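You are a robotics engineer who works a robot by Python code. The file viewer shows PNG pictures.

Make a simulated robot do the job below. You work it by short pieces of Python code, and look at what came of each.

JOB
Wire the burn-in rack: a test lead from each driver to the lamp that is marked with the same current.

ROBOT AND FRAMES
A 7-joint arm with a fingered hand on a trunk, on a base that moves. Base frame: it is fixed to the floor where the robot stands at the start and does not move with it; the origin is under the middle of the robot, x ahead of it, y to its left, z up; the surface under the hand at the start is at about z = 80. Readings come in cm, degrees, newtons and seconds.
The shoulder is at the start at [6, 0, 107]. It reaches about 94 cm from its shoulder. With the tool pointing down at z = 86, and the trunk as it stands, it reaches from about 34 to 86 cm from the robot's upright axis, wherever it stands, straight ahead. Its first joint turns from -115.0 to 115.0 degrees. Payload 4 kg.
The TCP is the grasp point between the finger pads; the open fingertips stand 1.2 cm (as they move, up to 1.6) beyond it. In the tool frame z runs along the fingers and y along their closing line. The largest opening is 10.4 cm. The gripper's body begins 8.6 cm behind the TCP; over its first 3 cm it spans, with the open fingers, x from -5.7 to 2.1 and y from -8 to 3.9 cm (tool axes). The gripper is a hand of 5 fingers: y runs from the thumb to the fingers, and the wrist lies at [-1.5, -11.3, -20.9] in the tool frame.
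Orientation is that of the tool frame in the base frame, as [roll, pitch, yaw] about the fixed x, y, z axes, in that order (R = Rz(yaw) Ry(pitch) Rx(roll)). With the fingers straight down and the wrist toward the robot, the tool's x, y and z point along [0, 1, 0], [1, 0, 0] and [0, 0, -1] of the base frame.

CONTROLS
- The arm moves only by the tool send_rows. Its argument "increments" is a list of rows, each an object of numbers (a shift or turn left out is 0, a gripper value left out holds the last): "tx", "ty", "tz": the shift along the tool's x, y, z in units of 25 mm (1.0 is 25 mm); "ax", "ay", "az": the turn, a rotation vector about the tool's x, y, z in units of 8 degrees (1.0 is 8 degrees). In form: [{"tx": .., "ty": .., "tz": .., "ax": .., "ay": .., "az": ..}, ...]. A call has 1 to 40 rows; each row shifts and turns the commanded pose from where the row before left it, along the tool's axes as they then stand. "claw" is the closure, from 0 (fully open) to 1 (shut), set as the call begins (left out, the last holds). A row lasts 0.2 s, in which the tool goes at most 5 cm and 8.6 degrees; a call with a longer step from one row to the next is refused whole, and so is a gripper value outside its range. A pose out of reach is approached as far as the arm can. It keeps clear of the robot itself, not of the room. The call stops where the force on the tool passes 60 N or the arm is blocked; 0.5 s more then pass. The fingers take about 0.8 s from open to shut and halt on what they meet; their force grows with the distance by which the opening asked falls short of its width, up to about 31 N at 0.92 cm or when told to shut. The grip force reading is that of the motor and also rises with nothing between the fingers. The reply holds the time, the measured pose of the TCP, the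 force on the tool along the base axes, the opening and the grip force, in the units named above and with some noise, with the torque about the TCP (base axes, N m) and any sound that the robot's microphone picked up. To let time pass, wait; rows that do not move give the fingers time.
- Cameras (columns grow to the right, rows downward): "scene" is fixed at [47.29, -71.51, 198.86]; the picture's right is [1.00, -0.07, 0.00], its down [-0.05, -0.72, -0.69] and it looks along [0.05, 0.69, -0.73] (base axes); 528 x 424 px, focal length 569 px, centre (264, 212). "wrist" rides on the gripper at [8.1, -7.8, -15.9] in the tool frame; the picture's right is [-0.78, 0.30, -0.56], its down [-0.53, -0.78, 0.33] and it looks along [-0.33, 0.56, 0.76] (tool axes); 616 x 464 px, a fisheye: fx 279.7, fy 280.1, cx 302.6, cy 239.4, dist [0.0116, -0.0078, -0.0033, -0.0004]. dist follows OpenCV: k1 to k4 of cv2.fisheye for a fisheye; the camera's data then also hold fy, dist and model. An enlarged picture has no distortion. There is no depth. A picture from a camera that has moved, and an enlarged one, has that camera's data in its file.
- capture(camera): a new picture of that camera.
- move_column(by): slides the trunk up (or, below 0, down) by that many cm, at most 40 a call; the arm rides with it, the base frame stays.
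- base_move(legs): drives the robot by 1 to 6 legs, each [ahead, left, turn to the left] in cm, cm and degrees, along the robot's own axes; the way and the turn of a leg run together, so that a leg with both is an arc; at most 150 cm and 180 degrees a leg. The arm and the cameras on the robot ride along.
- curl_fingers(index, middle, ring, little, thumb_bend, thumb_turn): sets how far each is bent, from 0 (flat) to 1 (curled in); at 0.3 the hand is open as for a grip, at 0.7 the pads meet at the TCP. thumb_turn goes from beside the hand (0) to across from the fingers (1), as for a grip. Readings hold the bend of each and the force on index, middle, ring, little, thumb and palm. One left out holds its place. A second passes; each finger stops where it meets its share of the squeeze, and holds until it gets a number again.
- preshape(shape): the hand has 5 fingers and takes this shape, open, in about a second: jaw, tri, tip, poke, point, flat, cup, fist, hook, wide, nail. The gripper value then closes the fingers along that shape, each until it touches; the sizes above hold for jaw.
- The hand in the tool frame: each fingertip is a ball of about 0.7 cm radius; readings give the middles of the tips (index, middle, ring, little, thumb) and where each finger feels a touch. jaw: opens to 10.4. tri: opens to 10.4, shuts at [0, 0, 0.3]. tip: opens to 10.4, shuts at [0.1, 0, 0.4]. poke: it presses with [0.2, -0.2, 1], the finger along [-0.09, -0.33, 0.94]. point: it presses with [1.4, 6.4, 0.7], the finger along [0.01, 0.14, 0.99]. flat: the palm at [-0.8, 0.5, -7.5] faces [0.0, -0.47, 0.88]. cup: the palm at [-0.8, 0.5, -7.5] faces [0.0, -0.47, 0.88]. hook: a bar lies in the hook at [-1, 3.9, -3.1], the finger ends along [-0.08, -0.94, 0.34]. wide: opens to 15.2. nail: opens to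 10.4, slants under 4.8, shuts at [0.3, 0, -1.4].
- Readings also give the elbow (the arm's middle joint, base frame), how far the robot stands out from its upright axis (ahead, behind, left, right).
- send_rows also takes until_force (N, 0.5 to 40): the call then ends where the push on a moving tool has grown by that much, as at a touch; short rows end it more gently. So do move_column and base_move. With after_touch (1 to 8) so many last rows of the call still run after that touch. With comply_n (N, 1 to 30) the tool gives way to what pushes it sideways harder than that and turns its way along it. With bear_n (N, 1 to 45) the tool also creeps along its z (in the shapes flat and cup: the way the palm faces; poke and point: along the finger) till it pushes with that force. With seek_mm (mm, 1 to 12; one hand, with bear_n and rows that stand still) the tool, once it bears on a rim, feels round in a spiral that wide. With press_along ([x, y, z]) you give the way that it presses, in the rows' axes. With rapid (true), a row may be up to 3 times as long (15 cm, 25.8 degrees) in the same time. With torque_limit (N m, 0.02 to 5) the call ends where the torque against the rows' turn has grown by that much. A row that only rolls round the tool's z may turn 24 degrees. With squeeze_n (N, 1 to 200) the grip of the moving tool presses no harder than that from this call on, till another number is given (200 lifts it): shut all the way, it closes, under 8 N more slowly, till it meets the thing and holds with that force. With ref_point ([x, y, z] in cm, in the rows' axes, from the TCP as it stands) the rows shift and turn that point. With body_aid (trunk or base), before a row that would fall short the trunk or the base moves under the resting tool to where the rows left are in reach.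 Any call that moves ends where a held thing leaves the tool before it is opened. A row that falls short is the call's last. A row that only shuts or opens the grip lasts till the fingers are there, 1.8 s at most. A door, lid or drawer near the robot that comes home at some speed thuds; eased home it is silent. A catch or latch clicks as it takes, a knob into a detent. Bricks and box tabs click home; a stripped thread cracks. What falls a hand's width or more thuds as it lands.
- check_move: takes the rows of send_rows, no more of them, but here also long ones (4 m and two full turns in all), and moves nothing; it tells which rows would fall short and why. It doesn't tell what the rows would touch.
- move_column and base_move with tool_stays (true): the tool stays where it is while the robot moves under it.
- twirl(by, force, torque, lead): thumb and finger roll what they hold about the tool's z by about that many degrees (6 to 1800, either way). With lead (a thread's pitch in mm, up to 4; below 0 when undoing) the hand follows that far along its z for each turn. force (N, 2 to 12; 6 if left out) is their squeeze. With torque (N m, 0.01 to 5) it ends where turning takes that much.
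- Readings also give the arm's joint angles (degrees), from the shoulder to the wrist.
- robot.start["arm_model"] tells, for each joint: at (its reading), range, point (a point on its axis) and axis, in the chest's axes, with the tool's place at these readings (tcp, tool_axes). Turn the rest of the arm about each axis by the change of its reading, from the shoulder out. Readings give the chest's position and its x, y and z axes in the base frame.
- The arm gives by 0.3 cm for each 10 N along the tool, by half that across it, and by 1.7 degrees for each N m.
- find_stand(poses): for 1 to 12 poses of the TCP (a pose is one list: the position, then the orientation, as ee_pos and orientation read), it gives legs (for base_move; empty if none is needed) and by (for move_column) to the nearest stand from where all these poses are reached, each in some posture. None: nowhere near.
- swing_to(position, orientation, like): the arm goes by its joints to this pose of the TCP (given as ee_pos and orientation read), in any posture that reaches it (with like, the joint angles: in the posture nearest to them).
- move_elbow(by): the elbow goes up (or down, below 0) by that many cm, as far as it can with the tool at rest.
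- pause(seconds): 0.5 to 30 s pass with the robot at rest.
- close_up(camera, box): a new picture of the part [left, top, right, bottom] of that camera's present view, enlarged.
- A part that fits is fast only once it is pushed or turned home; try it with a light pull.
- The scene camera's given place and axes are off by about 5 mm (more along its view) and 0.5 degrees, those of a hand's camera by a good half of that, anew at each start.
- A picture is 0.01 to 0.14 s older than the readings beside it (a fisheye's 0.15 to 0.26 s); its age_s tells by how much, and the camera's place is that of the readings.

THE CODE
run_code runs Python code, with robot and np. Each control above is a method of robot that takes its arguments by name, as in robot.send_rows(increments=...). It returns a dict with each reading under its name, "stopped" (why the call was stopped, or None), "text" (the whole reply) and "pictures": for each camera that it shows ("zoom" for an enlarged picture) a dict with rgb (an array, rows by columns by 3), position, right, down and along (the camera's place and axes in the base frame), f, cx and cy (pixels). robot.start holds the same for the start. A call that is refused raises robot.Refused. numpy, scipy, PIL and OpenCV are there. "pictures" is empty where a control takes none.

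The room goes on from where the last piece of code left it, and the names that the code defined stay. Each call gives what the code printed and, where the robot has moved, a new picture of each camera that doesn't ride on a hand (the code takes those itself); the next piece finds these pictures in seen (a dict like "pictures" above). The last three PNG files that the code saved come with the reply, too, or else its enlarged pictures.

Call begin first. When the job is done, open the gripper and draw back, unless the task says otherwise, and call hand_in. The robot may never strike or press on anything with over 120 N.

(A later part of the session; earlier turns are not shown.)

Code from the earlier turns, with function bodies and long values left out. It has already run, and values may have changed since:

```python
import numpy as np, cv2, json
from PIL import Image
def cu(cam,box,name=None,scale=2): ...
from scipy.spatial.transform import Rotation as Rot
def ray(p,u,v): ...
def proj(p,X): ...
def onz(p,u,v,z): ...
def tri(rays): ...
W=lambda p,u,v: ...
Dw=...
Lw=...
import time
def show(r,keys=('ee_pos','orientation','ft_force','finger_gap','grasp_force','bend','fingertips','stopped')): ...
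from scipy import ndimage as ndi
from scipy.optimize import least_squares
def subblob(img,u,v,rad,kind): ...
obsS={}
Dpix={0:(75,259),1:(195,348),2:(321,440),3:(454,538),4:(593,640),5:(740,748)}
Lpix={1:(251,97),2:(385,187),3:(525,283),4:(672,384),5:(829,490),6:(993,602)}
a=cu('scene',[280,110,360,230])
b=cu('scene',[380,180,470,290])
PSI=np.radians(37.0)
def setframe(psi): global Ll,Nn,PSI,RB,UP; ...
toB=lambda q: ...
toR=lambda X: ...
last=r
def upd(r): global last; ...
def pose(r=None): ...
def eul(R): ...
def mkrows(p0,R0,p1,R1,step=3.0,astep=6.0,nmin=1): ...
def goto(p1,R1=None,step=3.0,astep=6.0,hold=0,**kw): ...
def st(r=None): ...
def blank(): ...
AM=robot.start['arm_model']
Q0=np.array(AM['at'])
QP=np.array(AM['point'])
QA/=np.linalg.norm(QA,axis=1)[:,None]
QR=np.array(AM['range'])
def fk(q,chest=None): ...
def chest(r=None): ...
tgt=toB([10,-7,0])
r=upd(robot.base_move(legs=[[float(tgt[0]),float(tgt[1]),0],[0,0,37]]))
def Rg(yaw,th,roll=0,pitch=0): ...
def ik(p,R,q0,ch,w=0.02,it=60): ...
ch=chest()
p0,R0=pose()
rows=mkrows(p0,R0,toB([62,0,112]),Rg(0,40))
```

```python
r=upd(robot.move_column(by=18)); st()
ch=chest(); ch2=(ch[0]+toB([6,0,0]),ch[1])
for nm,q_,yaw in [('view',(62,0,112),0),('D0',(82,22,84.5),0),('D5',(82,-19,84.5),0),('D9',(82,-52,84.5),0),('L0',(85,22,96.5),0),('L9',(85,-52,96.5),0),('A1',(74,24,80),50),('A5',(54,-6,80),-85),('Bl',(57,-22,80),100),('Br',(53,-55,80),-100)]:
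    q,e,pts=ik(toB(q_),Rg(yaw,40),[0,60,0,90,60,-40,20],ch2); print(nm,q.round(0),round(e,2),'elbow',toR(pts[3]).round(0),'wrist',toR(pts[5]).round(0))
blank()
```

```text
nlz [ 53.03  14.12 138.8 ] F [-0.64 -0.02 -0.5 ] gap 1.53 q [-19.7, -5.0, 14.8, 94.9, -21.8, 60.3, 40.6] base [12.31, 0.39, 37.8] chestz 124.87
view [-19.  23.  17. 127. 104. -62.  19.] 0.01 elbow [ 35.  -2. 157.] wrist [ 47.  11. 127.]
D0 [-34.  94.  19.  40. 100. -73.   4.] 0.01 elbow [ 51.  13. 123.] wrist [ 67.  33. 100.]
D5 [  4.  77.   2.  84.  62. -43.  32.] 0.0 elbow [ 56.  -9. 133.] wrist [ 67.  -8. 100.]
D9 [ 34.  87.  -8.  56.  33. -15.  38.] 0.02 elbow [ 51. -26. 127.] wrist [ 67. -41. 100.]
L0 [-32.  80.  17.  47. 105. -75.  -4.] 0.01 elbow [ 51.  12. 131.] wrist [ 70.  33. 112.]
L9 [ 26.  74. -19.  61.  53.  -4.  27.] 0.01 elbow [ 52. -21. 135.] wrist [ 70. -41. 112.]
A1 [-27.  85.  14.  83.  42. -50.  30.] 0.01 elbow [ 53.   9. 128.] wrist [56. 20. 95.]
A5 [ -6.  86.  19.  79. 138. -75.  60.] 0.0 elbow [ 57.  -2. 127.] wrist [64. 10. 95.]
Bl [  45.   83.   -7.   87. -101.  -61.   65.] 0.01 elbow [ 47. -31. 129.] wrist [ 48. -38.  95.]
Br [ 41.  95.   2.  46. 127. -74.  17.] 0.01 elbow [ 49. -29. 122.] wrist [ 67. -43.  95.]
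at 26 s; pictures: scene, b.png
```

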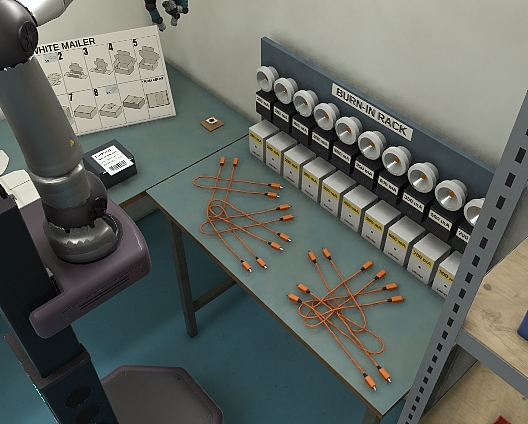

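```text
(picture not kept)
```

```python
P=toB([58,-8,118]);R=Rg(0,40)
q,e,pts=ik(P,R,[0,40,0,110,80,-50,20],chest()); print(q,e)
r=upd(robot.swing_to(position=[float(x) for x in P],orientation=eul(R),like=[float(x) for x in q])); st()
def wr(name=None,scale=1):
    p=robot.capture(camera='wrist')['pictures']['wrist']
    if name:
        im=Image.fromarray(p['rgb']); im.resize((int(im.width*scale),int(im.height*scale)),Image.LANCZOS).save(name)
    return p
p=wr('w.png')
```

```text
[ -9.02  10.2   11.26 128.66 103.93 -52.23   1.28] 0.0005722700479784899
nlz [ 58.09  -8.02 117.95] F [ 0.66 -0.62 -0.6 ] gap 1.53 q [-8.8, 10.3, 11.1, 128.8, 103.4, -52.0, 1.7] base [12.31, 0.39, 37.8] chestz 124.89
at 30 s; pictures: scene, w.png
```

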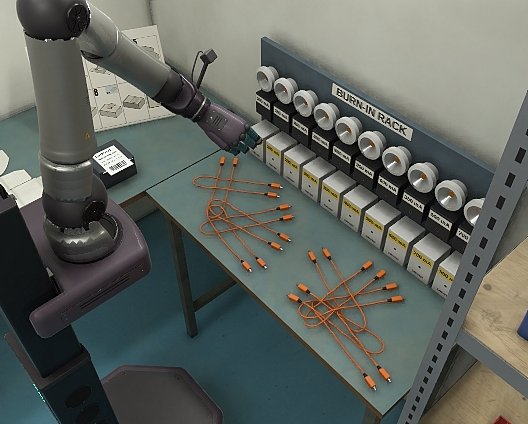

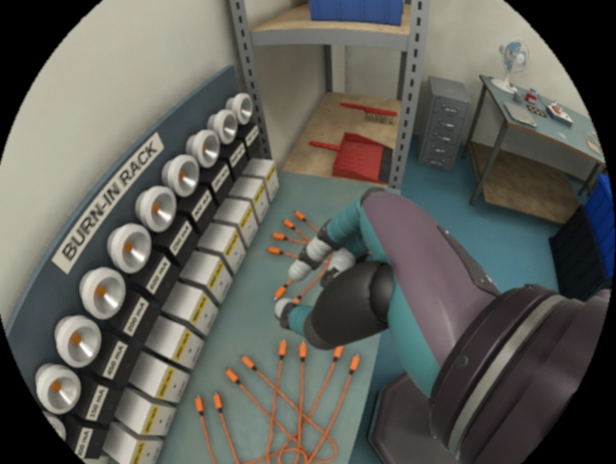

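```python
SOCK={('D',i):toB([83.5,20-8*i,83.7]) for i in range(10)}; SOCK.update({('L',i):toB([86.5,20-8*i,95.9]) for i in range(10)})
def projN(p,X):
    d=np.asarray(X,float)-p['position']; x=d@p['right']; y=d@p['down']; z=d@p['along']
    if p.get('model')=='fisheye':
        r=np.hypot(x,y); th=np.arctan2(r,z); k=p['dist']; td=th*(1+k[0]*th**2+k[1]*th**4+k[2]*th**6+k[3]*th**8)
        return np.stack([p['cx']+p['f']*td*x/r,p['cy']+p['fy']*td*y/r],-1)
    return np.stack([p['cx']+p['f']*x/z,p['cy']+p.get('fy',p['f'])*y/z],-1)
def rectify(p,C,ex,ey,hw,hh,res):
    xs=(np.arange(int(2*hw*res)+1)/res-hw); ys=(np.arange(int(2*hh*res)+1)/res-hh)
    X=C+xs[None,:,None]*ex+ys[:,None,None]*ey
    uv=projN(p,X).astype(np.float32)
    return cv2.remap(p['rgb'],uv[...,0],uv[...,1],cv2.INTER_CUBIC,borderMode=cv2.BORDER_CONSTANT)
def zoomat(cam,full,X,half):
    u,v=proj(full,X); H,Wd=full['rgb'].shape[:2]
    hv=half if cam=='wrist' else half*424/528
    if not(8<u<Wd-8 and 8<v<H-8): return None
    u=np.clip(u,half,Wd-half); v=np.clip(v,hv,H-hv)
    try: return robot.close_up(camera=cam,box=[int(u-half),int(v-hv),int(u+half),int(v+hv)])['pictures']['zoom']
    except robot.Refused as ex: return None
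def findsock(p,key,C=None,hw=1.6):
    C=SOCK[key] if C is None else C; res=30
    im=rectify(p,C,-Ll,-UP,hw,hw,res); g=im.astype(np.float32).mean(2)
    k=np.arange(-18,19)/res; rr=np.hypot(*np.meshgrid(k,k))
    T=(-(rr<0.33).astype(np.float32)) if key[0]=='D' else np.exp(-((rr-0.34)/0.06)**2).astype(np.float32)
    T=cv2.GaussianBlur(T,(0,0),1.2)
    M=cv2.matchTemplate(g,T,cv2.TM_CCOEFF_NORMED); j=np.unravel_index(np.argmax(M),M.shape)
    if min(j)<1 or max(j)>M.shape[0]-2: return None,0,im
    sy=0.5*(M[j[0]-1,j[1]]-M[j[0]+1,j[1]])/(M[j[0]-1,j[1]]-2*M[j]+M[j[0]+1,j[1]]); sx=0.5*(M[j[0],j[1]-1]-M[j[0],j[1]+1])/(M[j[0],j[1]-1]-2*M[j]+M[j[0],j[1]+1])
    X=C-Ll*((j[1]+sx+18)/res-hw)-UP*((j[0]+sy+18)/res-hw)
    return X,float(M[j]),im
OBS=[]
def collect(cam='wrist',maxd=48,keys=None):
    full=robot.capture(camera=cam)['pictures'][cam]; ims=[]; out=[]
    for key in (keys or SOCK):
        C=SOCK[key]; d=C-full['position']
        if cam=='wrist' and (np.linalg.norm(d)>maxd or d@full['along']/np.linalg.norm(d)<0.5): continue
        z=zoomat(cam,full,C,40 if cam=='wrist' else 44)
        if z is None: continue
        X,sc,im=findsock(z,key); ims.append(im)
        if X is not None and sc>0.6:
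            d=X-z['position']; A=np.array([z['right'],z['down'],z['along']])
            OBS.append(dict(cam=cam,key=key,pos=np.array(z['position']),A=A,d=np.linalg.solve(A.T,d)/np.linalg.norm(d),sc=sc,t=last['t'])); out.append(f"{key[0]}{key[1]}:{sc:.2f}({toR(X-C)[1]:.2f},{toR(X-C)[2]:.2f})")
    print(' '.join(out)); return ims
t0=time.time()
goto(toB([66,-8,100]),Rg(0,40),hold=2); st()
ims=collect(); print(time.time()-t0)
Image.fromarray(np.hstack(ims)).save('m.png')
```

```text
nlz [ 65.92  -8.1  100.2 ] F [ 0.71  0.26 -0.23] gap 1.53 q [-10.2, 47.8, 5.6, 114.7, 78.3, -50.7, 31.4] base [12.31, 0.39, 37.8] chestz 125.0
D2:0.98(0.47,-0.86) D3:0.98(0.14,-0.69) D4:0.97(-0.15,-0.55) D5:0.98(-0.37,-0.38) L2:0.70(0.54,-0.41) L3:0.66(0.25,-0.31) L4:0.67(-0.00,-0.19) L5:0.73(-0.19,-0.07) L6:0.74(-0.34,0.02)
14.196213245391846
at 32 s; pictures: scene, m.png
```

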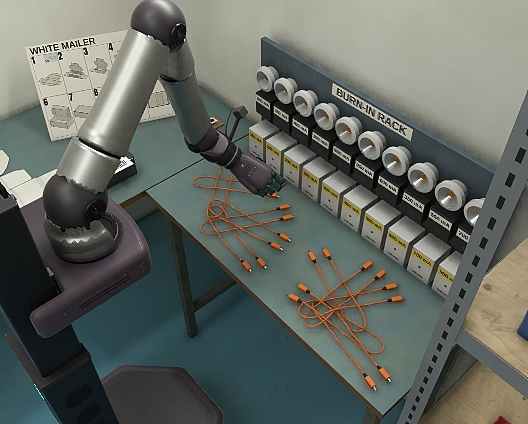

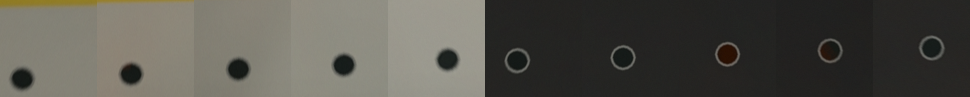

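```python
import inspect
def findsock(p,key,C=None,hw=1.9):
    C=SOCK[key] if C is None else C; res=30
    im=rectify(p,C,-Ll,-UP,hw,hw,res); g=im.astype(np.float32).mean(2)
    k=np.arange(-18,19)/res; rr=np.hypot(*np.meshgrid(k,k))
    T=(-(rr<0.36).astype(np.float32)) if key[0]=='D' else np.exp(-((rr-0.38)/0.05)**2).astype(np.float32)
    T=cv2.GaussianBlur(T,(0,0),1.0)
    M=cv2.matchTemplate(g,T,cv2.TM_CCOEFF_NORMED); j=np.unravel_index(np.argmax(M),M.shape)
    if min(j)<1 or max(j)>M.shape[0]-2: return None,0,im
    sy=0.5*(M[j[0]-1,j[1]]-M[j[0]+1,j[1]])/(M[j[0]-1,j[1]]-2*M[j]+M[j[0]+1,j[1]]); sx=0.5*(M[j[0],j[1]-1]-M[j[0],j[1]+1])/(M[j[0],j[1]-1]-2*M[j]+M[j[0],j[1]+1])
    X=C-Ll*((j[1]+sx+18)/res-hw)-UP*((j[0]+sy+18)/res-hw)
    return X,float(M[j]),im
def safe_goto(P,R,**kw):
    p0,R0=pose(); rows=mkrows(p0,R0,np.array(P,float),R,kw.get('step',3),kw.get('astep',6))
    c=robot.check_move(increments=rows[:40])
    if 'every row is in reach' not in c['text']:
        print('NOT REACHABLE',c['text'][:400]); return None
    return goto(P,R,**kw)
for q_,R in [((68,14,96),Rg(0,40)),((64,8,92),Rg(40,30)),((72,-4,92),Rg(0,55)),((66,-20,94),Rg(60,20)),((70,-24,94),Rg(0,40)),((68,-42,94),Rg(10,40)),((66,-34,100),Rg(50,45))]:
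    r=safe_goto(toB(q_),R,hold=3)
    if r is None: continue
    st(); collect()
blank()
```

```text
nlz [67.97 14.08 95.66] F [0.23 0.3  0.21] gap 1.53 q [-27.9, 64.5, 16.8, 86.1, 99.2, -68.7, 20.2] base [12.31, 0.39, 37.8] chestz 124.87
D0:0.99(0.13,-0.83) D1:0.99(-0.25,-0.64) D2:0.99(-0.57,-0.48) D3:0.99(-0.81,-0.31) L0:0.88(0.24,-0.24) L1:0.88(-0.10,-0.13) L2:0.89(-0.37,-0.02) L3:0.89(-0.56,0.08) L4:0.92(-0.70,0.19)
nlz [64.13  7.91 92.19] F [ 0.11  0.39 -0.05] gap 1.53 q [-18.0, 57.2, 8.3, 113.3, 51.2, -44.3, 27.1] base [12.31, 0.39, 37.8] chestz 124.87
D0:0.99(0.87,-0.29) D1:0.99(0.52,-0.13) D2:0.99(0.24,0.01) D3:0.99(0.00,0.13) D4:0.99(-0.15,0.27) L0:0.89(0.94,0.10) L1:0.84(0.62,0.19) L2:0.87(0.34,0.26) L3:0.87(0.13,0.36) L4:0.88(-0.03,0.44) L5:0.90(-0.14,0.52)
nlz [71.86 -3.89 91.79] F [ 0.05 -0.22 -0.04] gap 1.53 q [-12.6, 70.6, 8.2, 97.9, 65.0, -64.0, 52.2] base [12.31, 0.39, 37.8] chestz 124.87
D1:0.99(0.77,-0.67) D2:0.99(0.32,-0.54) D3:0.99(-0.08,-0.42) D4:0.99(-0.43,-0.30) D5:0.99(-0.73,-0.19) D6:0.99(-0.99,-0.07) L1:0.92(0.80,-0.10) L2:0.86(0.41,-0.03) L3:0.83(0.06,0.05) L4:0.85(-0.24,0.13) L5:0.89(-0.51,0.20) L6:0.91(-0.72,0.29) L7:0.86(-0.89,0.36)
nlz [ 66.07 -20.11  94.32] F [-0.13 -0.06  0.04] gap 1.53 q [22.4, 51.7, -1.3, 109.5, -28.7, -24.3, 45.5] base [12.31, 0.39, 37.8] chestz 124.96
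D3:0.99(1.02,-0.55) D4:0.99(0.63,-0.44) D5:0.99(0.28,-0.32) D6:0.99(-0.00,-0.18) D7:0.99(-0.24,-0.06) D8:0.98(-0.45,0.06) L3:0.88(1.07,-0.12) L4:0.87(0.70,-0.04) L5:0.83(0.38,0.05) L6:0.86(0.10,0.12) L7:0.88(-0.12,0.21) L8:0.81(-0.31,0.29)
nlz [ 69.93 -23.82  93.89] F [-0.07 -0.15 -0.07] gap 1.53 q [-4.7, 61.3, -16.4, 104.9, 50.7, -31.8, 51.7] base [12.31, 0.39, 37.8] chestz 125.03
D3:0.98(0.86,-0.94) D4:0.99(0.41,-0.76) D5:0.99(0.03,-0.58) D6:0.99(-0.27,-0.40) D7:0.99(-0.48,-0.22) D8:0.99(-0.60,-0.01) L4:0.93(0.48,-0.25) L5:0.84(0.16,-0.15) L6:0.85(-0.09,-0.03) L7:0.87(-0.27,0.07) L8:0.81(-0.38,0.19) L9:0.84(-0.42,0.29)
nlz [ 68.1  -41.78  94.02] F [ 0.36 -0.16  0.07] gap 1.53 q [31.4, 62.2, -7.6, 95.8, 0.6, -29.4, 63.0] base [12.31, 0.39, 37.8] chestz 125.1
D5:0.98(0.95,-0.22) D6:0.99(0.68,-0.10) D7:0.99(0.46,0.01) D8:0.99(0.29,0.14) D9:0.99(0.16,0.27) L6:0.94(0.73,0.10) L7:0.84(0.54,0.17) L8:0.83(0.39,0.26) L9:0.79(0.30,0.34)
nlz [ 65.71 -34.2  100.05] F [ 0.14  0.39 -0.1 ] gap 1.53 q [57.1, 56.0, 12.4, 98.2, -73.9, -34.7, 85.5] base [12.31, 0.39, 37.8] chestz 124.99
D5:0.99(0.69,-0.18) D6:0.99(0.47,-0.05) D7:0.99(0.28,0.06) L4:0.89(1.01,-0.11) L5:0.87(0.76,-0.02) L6:0.85(0.55,0.06) L7:0.84(0.37,0.15) L8:0.84(0.24,0.25) L9:0.83(0.12,0.32)
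at 51 s; pictures: scene, b.png
```

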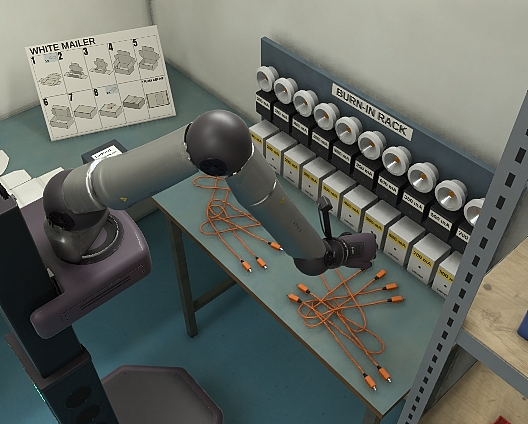

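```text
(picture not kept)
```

```python
def sockmodel(x,key):
    psi=x[0]; n=np.array([np.cos(psi),np.sin(psi),0]); l=np.array([-np.sin(psi),np.cos(psi),0]); o=x[2:5] if key[0]=='D' else x[5:8]
    return n*o[0]+l*(o[1]-x[1]*key[1])+UP*o[2]
def resid(x,obs,full=False,usef=True):
    out=[]; dR=Rot.from_rotvec(x[11:14]).as_matrix()
    for o in obs:
        A=o['A']; pos=o['pos']+A.T@x[8:11]; dc=o['d']/np.linalg.norm(o['d'])
        th=np.arccos(dc[2])*(1+(x[14] if usef else 0)); rr=np.hypot(dc[0],dc[1]); dc=np.array([dc[0]/rr*np.sin(th),dc[1]/rr*np.sin(th),np.cos(th)])
        d=A.T@dR@dc; out.append(np.cross(sockmodel(x,o['key'])-pos,d))
    out=np.array(out)
    return out if full else np.r_[out.ravel(),x[8:11]*0.1,x[11:14]*3,x[14]*0.1]
x0=np.r_[PSI,8,83.5,20,83.7,86.5,20,95.9,np.zeros(7)]
ow=[o for o in OBS if o['cam']=='wrist'][9:]
for usef in (False,True):
    s=least_squares(resid,x0,args=(ow,False,usef)); x=s.x; e=resid(x,ow,True,usef)
    print(np.degrees(x[0]),x[1],x[2:8],x[8:11],np.degrees(x[11:14]),x[14],'rms',np.sqrt((e**2).sum(1).mean()))
    for t in sorted(set(o['t'] for o in ow)): 
        ee=np.array([a for a,o in zip(e,ow) if o['t']==t]); print(t,ee.mean(0).round(3).tolist(),ee.std(0).round(3).tolist())
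```

```text
37.33470388184086 7.990436728625012 [82.5  19.73 84.13 85.53 19.71 96.1 ] [ 0.24 -0.02  0.35] [-0.42 -0.11  0.17] 0.0 rms 0.10533754200859936
34.2 [-0.02, -0.032, -0.025] [0.014, 0.011, 0.026]
36.3 [0.079, -0.036, 0.098] [0.031, 0.026, 0.014]
38.6 [-0.01, 0.056, -0.004] [0.027, 0.012, 0.021]
42.4 [-0.054, 0.009, -0.06] [0.029, 0.021, 0.052]
46.2 [-0.068, 0.021, -0.058] [0.061, 0.031, 0.037]
49.0 [0.115, -0.028, 0.077] [0.028, 0.017, 0.046]
51.3 [-0.001, -0.021, -0.012] [0.024, 0.019, 0.039]
37.336933566314755 7.990951579685626 [82.51 19.72 84.11 85.53 19.72 96.09] [ 0.24 -0.    0.22] [-0.4  -0.11  0.16] -0.003937352911797309 rms 0.10499068168662316
34.2 [-0.022, -0.033, -0.027] [0.014, 0.015, 0.023]
36.3 [0.079, -0.035, 0.098] [0.03, 0.027, 0.014]
38.6 [-0.007, 0.053, -0.002] [0.025, 0.016, 0.023]
42.4 [-0.053, 0.011, -0.059] [0.028, 0.021, 0.053]
46.2 [-0.068, 0.021, -0.057] [0.061, 0.032, 0.033]
49.0 [0.113, -0.028, 0.078] [0.025, 0.014, 0.047]
51.3 [-0.005, -0.022, -0.015] [0.031, 0.021, 0.042]
at 51 s; pictures: none, as the robot has not moved
```

```python
s=least_squares(resid,x0,args=(ow,False,False)); XC=s.x.copy(); setframe(XC[0])
for key in SOCK: SOCK[key]=sockmodel(XC,key)
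CAL={'wrist':(XC[8:11].copy(),Rot.from_rotvec(XC[11:14]).as_matrix()),'scene':(np.zeros(3),np.eye(3))}
def fix(p,cam):
    p=dict(p); A=np.array([p['right'],p['down'],p['along']]); dt,dR=CAL[cam]
    p['raw']=(np.array(p['position']),A)
    p['position']=np.array(p['position'])+A.T@dt; B=(A.T@dR).T; p['right'],p['down'],p['along']=B; p['cam']=cam
    return p
def cap(cam): return fix(robot.capture(camera=cam)['pictures'][cam],cam)
def zat(cam,X,half,full=None):
    full=full or cap(cam); z=zoomat(cam,full,X,half); return None if z is None else fix(z,cam)
def zbox(cam,box): return fix(robot.close_up(camera=cam,box=box)['pictures']['zoom'],cam)
safe_goto(toB([62,-20,104]),Rg(0,30)); safe_goto(toB([58,14,112]),Rg(0,30),hold=3); st()
n0=len(OBS); collect('scene')
os_=OBS[n0:]
def rs(y):
    x=XC.copy(); x[8:14]=y; return np.r_[resid(x,os_,True,False).ravel(),y[:3]*0.05,y[3:]*2]
s=least_squares(rs,np.zeros(6)); print(s.x[:3],np.degrees(s.x[3:]),np.sqrt((s.fun[:-6]**2).mean()*3))
CAL['scene']=(s.x[:3].copy(),Rot.from_rotvec(s.x[3:]).as_matrix())
def topmap(ps,n0,n1,l0,l1,z,res,grid=True):
    C=toB([(n0+n1)/2,(l0+l1)/2,z]); im=None
    for p in ps:
        a_=rectify(p,C,-Ll,-Nn,(l1-l0)/2,(n1-n0)/2,res)
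        if im is None: im=a_
        else:
            m=ndi.binary_erosion(a_.sum(2)>0,iterations=3); im[m]=a_[m]
    im=np.ascontiguousarray(im)
    if grid:
        stp=5 if (l1-l0)>16 else 1
        for l in range(int(np.ceil(l0/stp))*stp,int(l1)+1,stp):
            u=int((l1-l)*res); cv2.line(im,(u,0),(u,8),(255,255,0),1); cv2.putText(im,str(l),(u-10,22),0,0.42,(255,255,0),1)
        for n in range(int(np.ceil(n0/stp))*stp,int(n1)+1,stp):
            v=int((n1-n)*res); cv2.line(im,(0,v),(8,v),(255,255,0),1); cv2.putText(im,str(n),(10,v+4),0,0.42,(255,255,0),1)
    return im
def scenemap(n0=44,n1=86,l0=-62,l1=32,z=79.3,res=14,name='map.png'):
    ps=[cap('scene')]+[zbox('scene',b) for b in ([170,130,330,258],[200,190,360,318],[280,210,440,338],[280,290,440,418])]
    im=topmap(ps,n0,n1,l0,l1,z,res); Image.fromarray(im).save(name); return ps
ps=scenemap()
```

```text
nlz [ 58.25  14.28 111.66] F [-0.15  0.62  0.45] gap 1.53 q [-51.1, 34.5, -6.7, 100.7, 134.1, -66.0, -6.5] base [12.31, 0.39, 37.8] chestz 125.06
D0:0.98(-1.06,-0.07) D1:0.98(-1.01,-0.01) D2:0.98(-0.96,0.05) D3:0.98(-0.91,0.11) D4:0.98(-0.86,0.17) D5:0.98(-0.80,0.24) D6:0.98(-0.75,0.29) D7:0.98(-0.70,0.36) D8:0.98(-0.65,0.42) D9:0.98(-0.59,0.48) L0:0.79(-0.93,-0.17) L1:0.77(-0.89,-0.10) L2:0.77(-0.84,-0.04) L3:0.76(-0.78,0.02) L4:0.74(-0.73,0.08) L5:0.70(-0.69,0.15) L6:0.74(-0.63,0.20) L7:0.71(-0.58,0.27) L8:0.72(-0.53,0.33)
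[ 0.1   0.57 -0.47] [ 0.34 -0.28  0.22] 0.00533176324548912
at 58 s; pictures: scene, map.png
```

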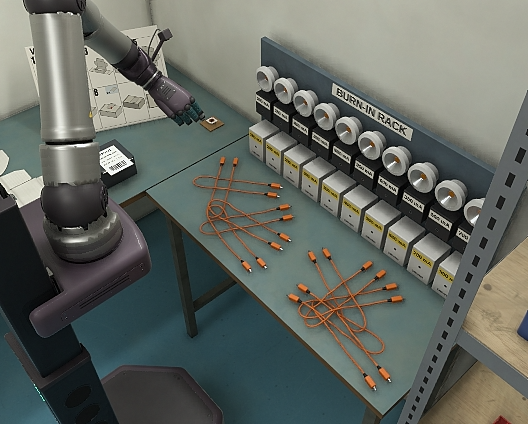

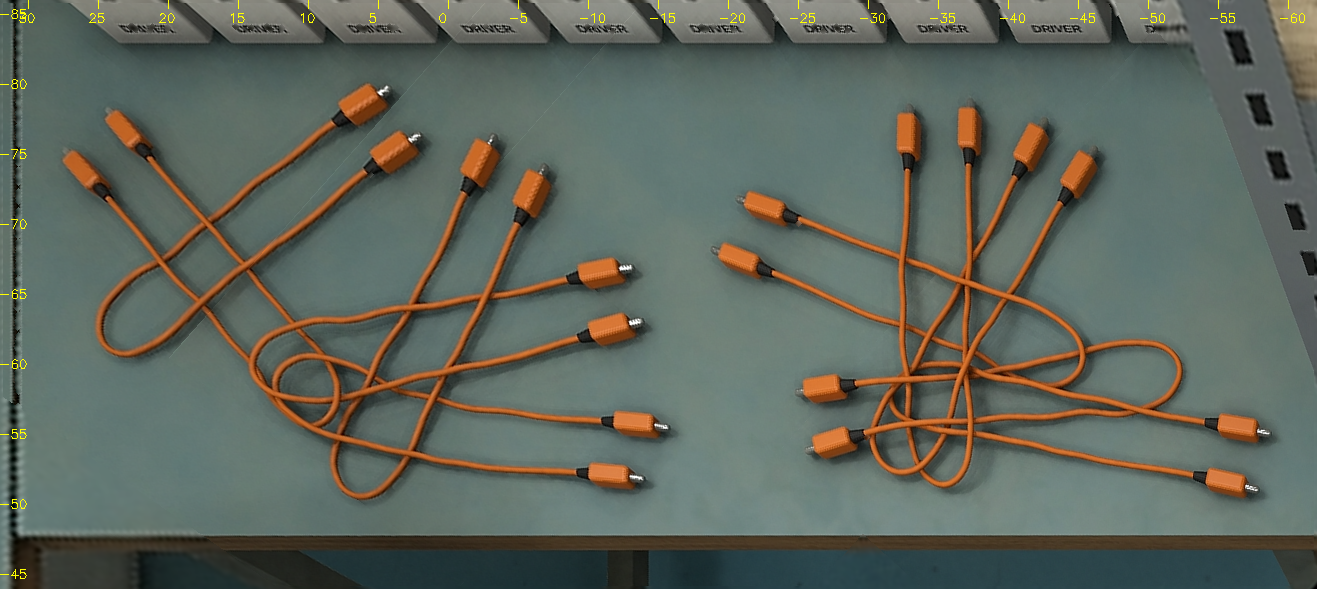

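```python
def orange(img):
    f=img.astype(np.float32); return (f[...,0]-0.5*(f[...,1]+f[...,2]))/(f.sum(2)/3+25)
def raysN(p,uv):
    d=((uv[:,0]-p['cx'])/p['f'])[:,None]*p['right']+((uv[:,1]-p['cy'])/p.get('fy',p['f']))[:,None]*p['down']+p['along']
    return d/np.linalg.norm(d,axis=1)[:,None]
import importlib
try:
    from skimage import measure; HAVE_SK=True
except Exception as ex: HAVE_SK=False
def contourpts(p,C,rad=2.6,nmax=260):
    c=proj(p,C); sc=np.linalg.norm(proj(p,C+0.1*p['right'])-c)*10; sc=max(sc,np.linalg.norm(proj(p,C+0.1*p['down'])-c)*10)
    H,Wd=p['rgb'].shape[:2]; x0,x1=int(max(0,c[0]-rad*sc)),int(min(Wd,c[0]+rad*sc)); y0,y1=int(max(0,c[1]-rad*sc)),int(min(H,c[1]+rad*sc))
    if x1-x0<8 or y1-y0<8: return np.zeros((0,2))
    f=p['rgb'][y0:y1,x0:x1].astype(np.float32); k=max(1,int(round(90/sc)))
    g=cv2.GaussianBlur(f[...,0]-0.5*(f[...,1]+f[...,2]),(0,0),0.6); g=cv2.resize(g,None,fx=k,fy=k,interpolation=cv2.INTER_CUBIC)
    w=int(0.25*sc*k)|1; mx=ndi.maximum_filter(g,w); mn=ndi.minimum_filter(g,w)
    m=((g>np.maximum(0.5*(mx+mn),22))&(mx>45))|(mn>35)|((g>45)&(mn>10))
    cs,_=cv2.findContours(m.astype(np.uint8),cv2.RETR_EXTERNAL,cv2.CHAIN_APPROX_NONE)
    if not cs: return np.zeros((0,2))
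    P=np.vstack([c_[:,0] for c_ in cs if len(c_)>20] or [np.zeros((0,2))]).astype(float)
    P=P[(P[:,0]>1)&(P[:,1]>1)&(P[:,0]<m.shape[1]-2)&(P[:,1]<m.shape[0]-2)]
    P=(P+0.5)/k-0.5+[x0,y0]
    return P[np.linspace(0,len(P)-1,min(nmax,len(P))).astype(int)] if len(P) else P
DIM=np.array([1.4,0.75,0.7,0.25])
def boxdist(o,d,c,R,dim):
    h=dim[:3]-dim[3]; w=o-c; w=w-(d@w)[:,None]*d
    U=np.cross(d[:,None,:],R.T[None]); U/=np.linalg.norm(U,axis=2,keepdims=True)+1e-9
    cor=np.array([[i,j,k] for i in(-1,1) for j in(-1,1) for k in(-1,1)])*h@R.T
    V=w[:,None,:]-(cor[None]-(d@cor.T)[...,None]*d[:,None,:]); V/=np.linalg.norm(V,axis=2,keepdims=True)+1e-9
    U=np.concatenate([U,-U,V],1)
    return ((U*w[:,None,:]).sum(2)-np.abs(U@R)@h).max(1)-dim[3]
def Rp(yaw,pitch=0,roll=0): return RB@Rot.from_euler('ZYX',[yaw,-pitch,roll],degrees=True).as_matrix()
def ypr(R):
    a_=Rot.from_matrix(RB.T@R).as_euler('ZYX',degrees=True); return np.array([a_[0],-a_[1],a_[2]])
def fitplug(views,c0,R0,prior=(0.05,0.05,0.05,0.1,0.1,0.1),fitdim=False,occl=None,scales=(0.3,0.12,0.05,0.03),shift=False):
    data=[]
    for p in views:
        P=contourpts(p,c0); d=raysN(p,P)
        if occl is not None and len(d):
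            keep=np.ones(len(d),bool)
            for b,rad in occl: keep&=np.linalg.norm(np.cross(b-p['position'],d),axis=1)>rad
            P=P[keep];d=d[keep]
        data.append((p['position'],d,P))
    def un(x): return c0+R0@x[:3],R0@Rot.from_rotvec(x[3:6]).as_matrix(),(DIM+x[6:10] if fitdim else DIM)
    x=np.zeros(10 if fitdim else 6); pr=np.array(prior)
    def dist(x):
        c,R,dim=un(x); return np.concatenate([boxdist(o,d,c,R,dim) for o,d,_ in data if len(d)])
    for s_ in scales:
        for it in range(4):
            e=dist(x); w=1/(1+(e/s_)**2)
            J=np.stack([(dist(x+1e-4*np.eye(len(x))[i])-e)/1e-4 for i in range(len(x))],1)*w[:,None]
            Pm=np.diag(np.r_[pr,[0.1]*(len(x)-6)]**2)
            x=x-np.linalg.solve(J.T@J+Pm,J.T@(e*w)+Pm@x)
    c,R,dim=un(x); inl=[(int((np.abs(boxdist(o,d,c,R,dim))<0.04).sum()),len(d)) if len(d) else (0,0) for o,d,_ in data]
    return c,R,dim,inl,data
PIN=1.0
def overlay(p,c,R,size=330,half=3.2,pts=None,extra=()):
    d=c-p['position']; d/=np.linalg.norm(d); ex=np.cross(d,UP) if p['cam']=='scene' else p['right']-d*(d@p['right']); ex/=np.linalg.norm(ex); ey=np.cross(d,ex)
    res=size/2/half; C=c+0.6*R[:,0]; im=np.ascontiguousarray(rectify(p,C,ex,ey,half,half,res)[:size,:size])
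    def px(X):
        v=X-p['position']; X2=p['position']+v*((C-p['position'])@d)/(v@d); return np.array([(X2-C)@ex+half,(X2-C)@ey+half])*res
    ii=lambda a_: tuple(int(round(t*4)) for t in a_)
    h=DIM[:3]-DIM[3]; cor=np.array([[i,j,k] for i in(-1,1) for j in(-1,1) for k in(-1,1)])*h@R.T+c
    an=np.linspace(0,6.28,16); Q=np.array([px(k+DIM[3]*(np.cos(t)*ex+np.sin(t)*ey)) for k in cor for t in an]).astype(np.float32)
    cv2.polylines(im,[np.round(cv2.convexHull(Q)*4).astype(np.int32)],True,(0,255,255),1,cv2.LINE_AA,2)
    cv2.line(im,ii(px(c+DIM[0]*R[:,0])),ii(px(c+(DIM[0]+PIN)*R[:,0])),(255,0,0),1,cv2.LINE_AA,2)
    for X in extra: cv2.circle(im,ii(px(X)),8,(0,255,0),1,cv2.LINE_AA,2)
    if im.shape[0]<size or im.shape[1]<size: im=cv2.copyMakeBorder(im,0,size-im.shape[0],0,size-im.shape[1],cv2.BORDER_CONSTANT)
    return im
c0=toB([74.1,-2.2,80.7]); safe_goto(toB([70,-2,90]),Rg(0,40),hold=3); st()
vs=[zat('wrist',c0,50),zat('scene',c0,44)]
c,R,dim,inl,data=fitplug(vs,c0,Rp(-25),fitdim=True); print(toR(c),ypr(R),dim,inl)
DIM=dim
Image.fromarray(np.hstack([overlay(p,c,R,450) for p in vs])).save('m.png')
```

```text
nlz [70.06 -2.16 90.25] F [ 0.84 -0.44 -0.64] gap 1.53 q [-42.6, 71.2, -26.2, 96.0, 108.0, -28.6, 27.9] base [12.31, 0.39, 37.8] chestz 124.9
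[73.31 -2.81 80.15] [-27.1    0.26  -5.41] [1.85 0.49 0.63 0.28] [(124, 260), (93, 260)]
at 61 s; pictures: scene, m.png
```

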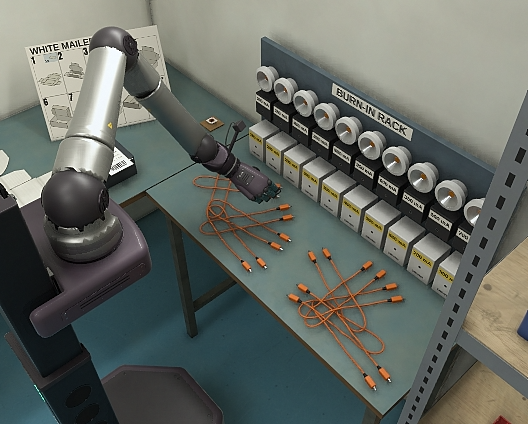

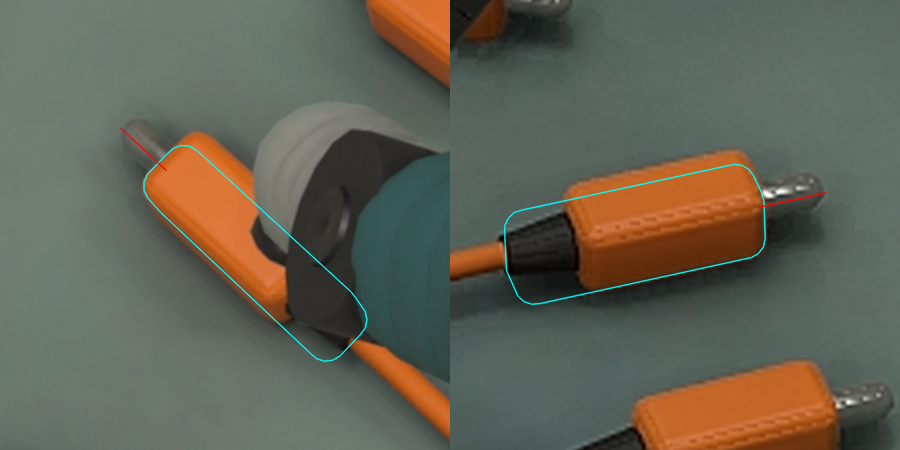

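```python
def contourpts(p,C,rad=3.2,nmax=220):
    c=proj(p,C); s1_=np.linalg.norm(proj(p,C+0.1*p['right'])-c)*10; sc=p['f']/((C-p['position'])@p['along'])
    H,Wd=p['rgb'].shape[:2]; rr=rad*max(sc,s1_)*1.15; x0,x1=int(max(0,c[0]-rr)),int(min(Wd,c[0]+rr)); y0,y1=int(max(0,c[1]-rr)),int(min(H,c[1]+rr))
    if x1-x0<8 or y1-y0<8: return np.zeros((0,2))
    f=p['rgb'][y0:y1,x0:x1].astype(np.float32); k=max(1,int(round(80/sc))); S_=sc*k
    g=cv2.GaussianBlur(f[...,0]-0.5*(f[...,1]+f[...,2]),(0,0),0.6); g=cv2.resize(g,None,fx=k,fy=k,interpolation=cv2.INTER_CUBIC)
    w=int(0.22*S_)|1; mx=ndi.maximum_filter(g,w); mn=ndi.minimum_filter(g,w)
    m=((g>np.maximum(0.5*(mx+mn),20))&(mx>42))|(mn>30)|((g>45)&(mn>10))
    ff=cv2.resize(f,None,fx=k,fy=k,interpolation=cv2.INTER_LINEAR); m&=~((ff[...,1]>0.76*ff[...,0])&(ff[...,2]<0.55*ff[...,1]))
    m=ndi.binary_fill_holes(m).astype(np.uint8)
    ke=cv2.getStructuringElement(cv2.MORPH_ELLIPSE,(int(0.56*S_)|1,)*2); op=cv2.morphologyEx(m,cv2.MORPH_OPEN,ke)
    lab,n=ndi.label(op)
    if n==0: return np.zeros((0,2))
    cc=(c-[x0,y0])*k; best=[]
    for j in range(1,n+1):
        yy,xx=np.nonzero(lab==j); best.append((np.hypot(xx.mean()-cc[0],yy.mean()-cc[1])/S_-0.3*np.sqrt(len(xx))/S_,j))
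    best.sort(); sel=np.isin(lab,[j for dd,j in best if j==best[0][1] or dd<0.9])
    near=cv2.dilate(sel.astype(np.uint8),cv2.getStructuringElement(cv2.MORPH_ELLIPSE,(int(0.16*S_)|1,)*2))
    cs,_=cv2.findContours(m,cv2.RETR_EXTERNAL,cv2.CHAIN_APPROX_NONE)
    P=np.vstack([c_[:,0] for c_ in cs]); P=P[near[P[:,1],P[:,0]]>0].astype(float)
    P=P[(P[:,0]>1)&(P[:,1]>1)&(P[:,0]<m.shape[1]-2)&(P[:,1]<m.shape[0]-2)]
    P=(P+0.5)/k-0.5+[x0,y0]
    return P[np.linspace(0,len(P)-1,min(nmax,len(P))).astype(int)] if len(P) else P
def fitplug(views,c0,R0,prior=(0.05,0.05,0.05,0.1,0.1,0.1),fitdim=False,occl=None,scales=(0.3,0.12,0.05,0.03),data=None):
    if data is None:
      data=[]
      for p in views:
        P=contourpts(p,c0); d=raysN(p,P)
        if occl is not None and len(d):
            keep=np.ones(len(d),bool)
            for b,rad in occl:
                if np.linalg.norm(b-p['position'])<np.linalg.norm(c0-p['position']): keep&=np.linalg.norm(np.cross(b-p['position'],d),axis=1)>rad
            P=P[keep];d=d[keep]
        data.append((p['position'],d,P))
    def un(x): return c0+R0@x[:3],R0@Rot.from_rotvec(x[3:6]).as_matrix(),(DIM+x[6:10] if fitdim else DIM)
    x=np.zeros(10 if fitdim else 6); pr=np.array(prior)
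    def dist(x):
        c,R,dim=un(x); return np.concatenate([boxdist(o,d,c,R,dim) for o,d,_ in data if len(d)])
    for s_ in scales:
        for it in range(4):
            e=dist(x); w=np.where(e>0,1/(1+(e/(2.5*s_))**2),1/(1+(e/s_)**2))
            J=np.stack([(dist(x+1e-4*np.eye(len(x))[i])-e)/1e-4 for i in range(len(x))],1)*w[:,None]
            Pm=np.diag(np.r_[pr,[0.1]*(len(x)-6)]**2)
            x=x-np.linalg.solve(J.T@J+Pm,J.T@(e*w)+Pm@x)
    c,R,dim=un(x); inl=[(int((np.abs(boxdist(o,d,c,R,dim))<0.04).sum()),len(d)) if len(d) else (0,0) for o,d,_ in data]
    return c,R,dim,inl,data
DIM=np.array([1.35,0.7,0.7,0.25]); ims=[]
fw=cap('wrist'); fs=cap('scene')
for q_,yaw in (((77.5,5.3,80.7),-57),((74.4,3,80.7),-57),((71.3,-6.8,80.7),-25),((65.6,-11.6,80.7),-80)):
    c0=toB(q_); vs=[zat('wrist',c0,50,fw),zat('scene',c0,44,fs)]
    c,R,dim,inl,data=fitplug(vs,c0,Rp(yaw),fitdim=True); print(toR(c),ypr(R),dim,inl)
    D0=DIM; DIM=dim; ims.append(np.vstack([overlay(p,c,R,280) for p in vs])); DIM=D0
Image.fromarray(np.hstack(ims)).save('m.png')
```

```text
[77.4   5.12 81.21] [-54.14  -7.79  22.74] [ 1.62  0.73 -0.24  0.29] [(188, 220), (154, 217)]
[75.2   3.56 80.98] [-60.08  30.06  12.5 ] [1.24 1.77 0.75 0.24] [(89, 220), (57, 218)]
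[71.48 -6.73 80.38] [-24.38  -0.88   1.99] [1.38 0.62 0.65 0.31] [(146, 220), (192, 220)]
[ 65.7  -11.83  80.63] [-78.38  -0.45  -0.26] [1.37 0.63 0.65 0.31] [(0, 0), (193, 220)]
at 61 s; pictures: m.png
```

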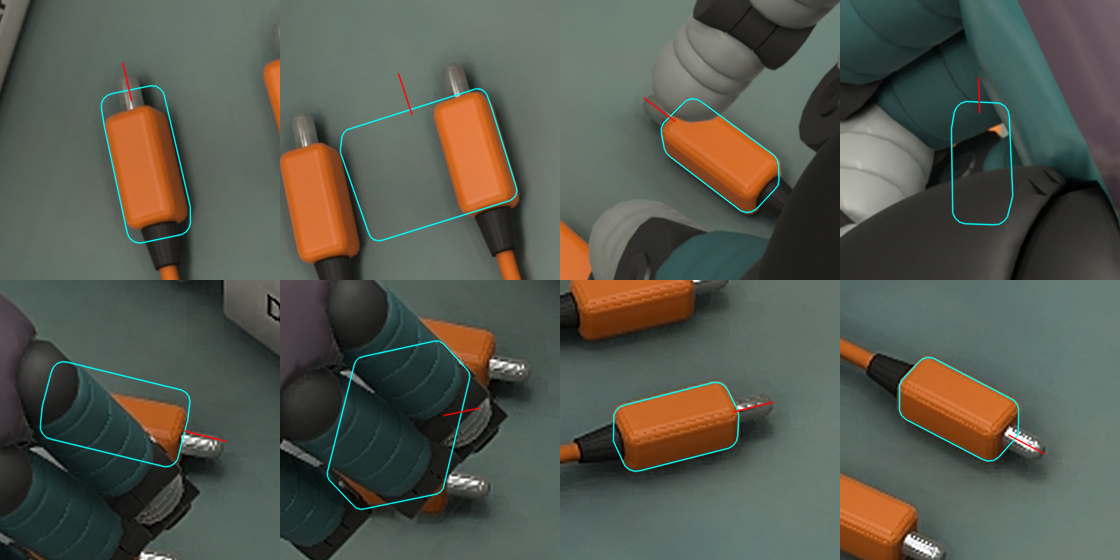

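```python
DIM=np.array([1.36,0.63,0.63,0.29])
safe_goto(toB([72,-15,88]),Rg(0,40),claw=0.72)
safe_goto(toB([72,-15,82.5]),Rg(0,40),hold=2); st(); print(last['fingertips'])
r=goto(toB([72,-15,79.8]),Rg(0,40),step=0.15,until_force=1.5); print(r['text'])
p,R=pose(); print([toR(p+R@np.array(t)) for t in r['fingertips']])
z=zat('scene',p,30); Image.fromarray(z['rgb']).resize((1056,848),Image.LANCZOS).save('m.png')
```

```text
nlz [ 71.9  -14.93  82.58] F [ 0.22 -0.34 -0.42] gap 2.83 q [-34.8, 89.8, -37.3, 89.5, 76.8, -15.4, 64.0] base [12.31, 0.39, 37.8] chestz 125.51
[[0.01, 2.12, 0.4], [-0.83, -0.36, -4.68], [-2.54, -0.68, -5.47], [-3.74, -0.85, -6.21], [-0.06, -2.18, 0.33]]
STOPPED: stopped in row 12: the force on the tool changed by as much as was asked; the commanded pose now lies on the row's line, as far along as the tool got
t: 66.0
ee_pos: [66.26, 31.91, 81.17]
orientation: [179.8, -40.0, 37.8]
ft_force: [-0.5, -0.7, 1.4]
wrist_torque: [0.04, 0.02, 0.02]
finger_gap: 2.79
grasp_force: 0.1
shape: tip
bend: [0.58, 0.93, 0.95, 0.96, 0.59, 1.0]
finger forces: [0.0, 0.0, 0.0, 0.0, 1.6, 0.0]
fingertips: [[0.01, 2.12, 0.4], [-0.83, -0.36, -4.68], [-2.54, -0.68, -5.47], [-3.74, -0.85, -6.21], [-0.06, -2.18, 0.33]]
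touch: [-, -, -, -, [-0.51, -2.46, 1.12]]
joint angles: [-34.3, 91.7, -36.9, 87.5, 78.4, -15.7, 62.8]
elbow: [27.42, 37.79, 124.6]
joints allow a turn about the tool's z of: [200.0, -50.0]
trunk travel left (down, up): [-83.4, 15.6]
robot x, y, heading: [12.31, 0.39, 37.8]
stands out: [63.5, 27.6, 28.3, 27.6]
chest position: [12.23, 0.66, 125.5]
chest axes: [[0.7875, 0.6163, -0.0017], [-0.6163, 0.7875, -0.0012], [0.0006, 0.002, 1.0]]
stopped in row 12: the force on the tool changed by as much as was asked; the commanded pose now lies on the row's line, as far along as the tool got
[array([ 72.31, -16.93,  80.88]), array([ 68.39, -14.47,  84.22]), array([ 66.57, -14.16,  83.73]), array([ 65.17, -14.  ,  83.52]), array([ 72.19, -12.63,  80.87])]
at 66 s; pictures: scene, m.png
```

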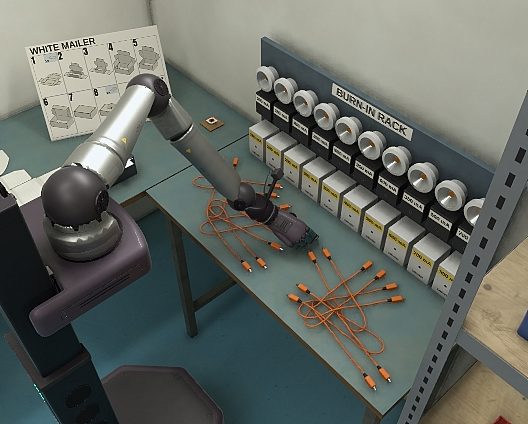

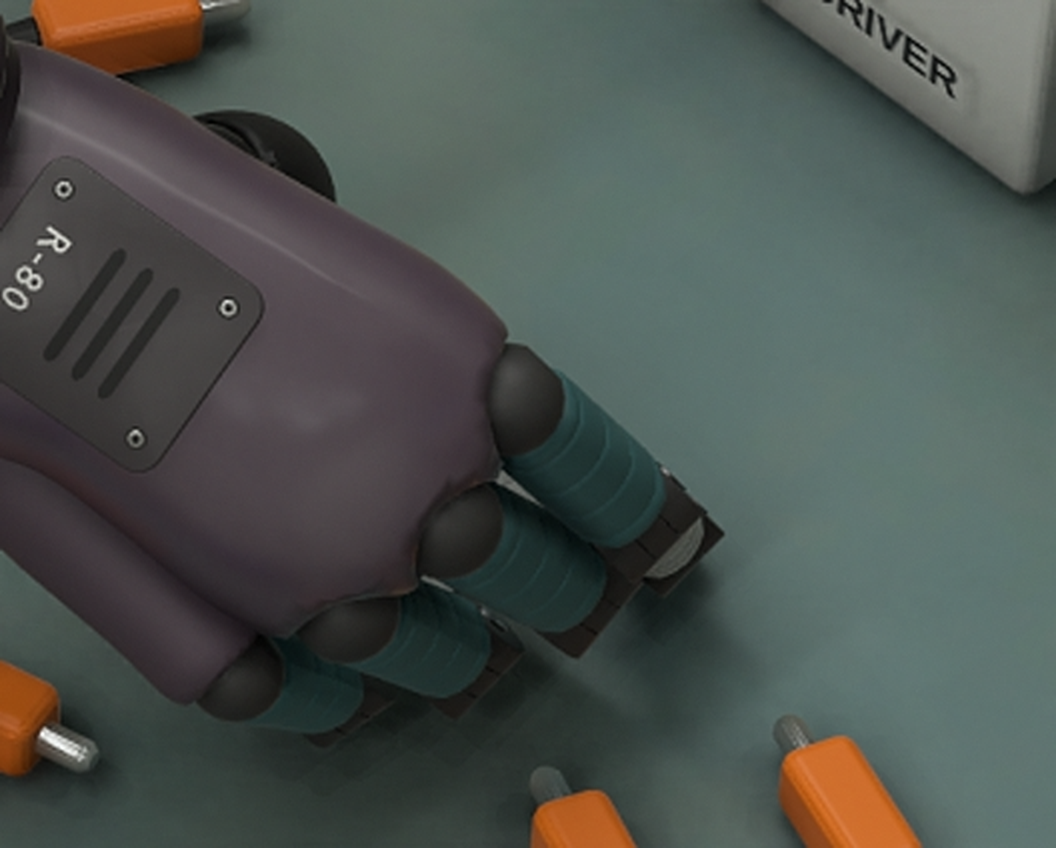

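```python
p,R=pose(); goto(p+[0,0,10],R); safe_goto(toB([64,-24,98]),Rg(0,40),hold=3); st()
fw=cap('wrist'); fs=cap('scene')
C=SOCK[('L',7)]+toB([-2,0,11])
zw=zat('wrist',C,70,fw); zs=zat('scene',C,44,fs)
ims=[]
for n_ in (83,85):
    C=toB([n_,toR(SOCK[('L',7)])[1],106])
    a_=rectify(zw,C,-Ll,-UP,7,7,24); b_=rectify(zs,C,-Ll,-UP,7,7,24); ims.append(np.hstack([a_,b_]))
Image.fromarray(np.vstack(ims)).save('m.png'); Image.fromarray(fw['rgb']).save('w.png')
```

```text
nlz [ 63.7  -24.59  98.33] F [-0.44  0.22 -0.04] gap 2.61 q [-16.6, 56.6, -31.1, 118.7, 34.9, -28.5, 74.6] base [12.31, 0.39, 37.8] chestz 125.22
at 69 s; pictures: scene, m.png, w.png
```

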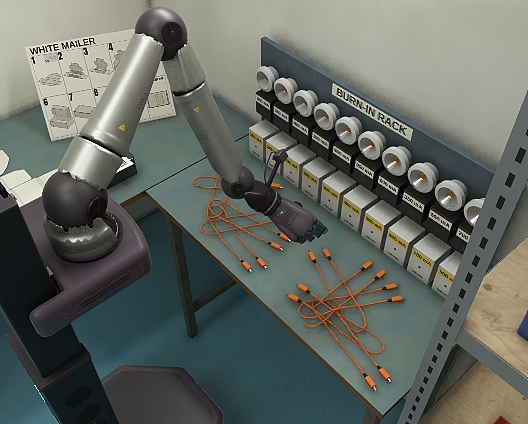

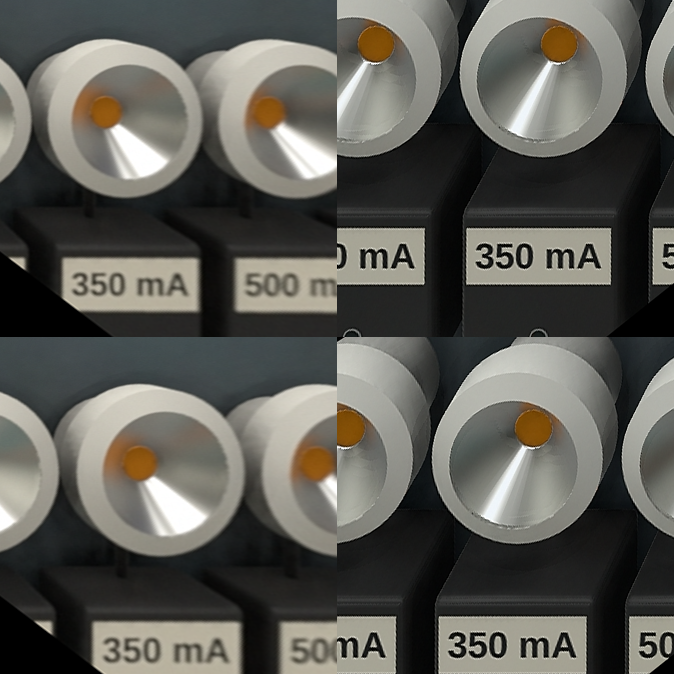

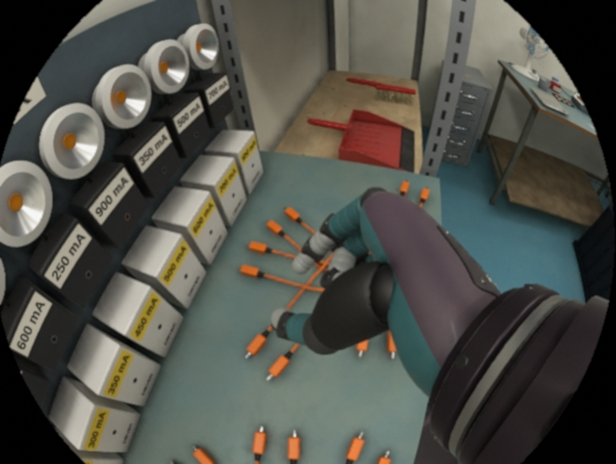

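```python
safe_goto(toB([62,14,110]),Rg(0,35),hold=2); st()
def regionmap(n0,n1,l0,l1,res=36,z=80.4,cam='scene'):
    fs=cap(cam); ps=[fs]
    ns=np.linspace(n0,n1,int(np.ceil((n1-n0)/16))*2+1)[1::2]; ls=np.linspace(l0,l1,int(np.ceil((l1-l0)/16))*2+1)[1::2]
    for n_ in ns:
        for l_ in ls:
            zz=zat(cam,toB([n_,l_,z]),50 if cam=='scene' else 100,fs)
            if zz is not None: ps.append(zz)
    return topmap(ps,n0,n1,l0,l1,z,res)
Image.fromarray(regionmap(48,70,-54,-24)).save('m.png')
Image.fromarray(regionmap(48,72,-4,26)).save('m2.png')
```

```text
nlz [ 61.89  14.22 109.74] F [-0.39  0.48  0.26] gap 2.61 q [-92.9, 86.7, -90.4, 97.9, 45.9, 59.8, 109.0] base [12.31, 0.39, 37.8] chestz 124.04
at 73 s; pictures: scene, m.png, m2.png
```

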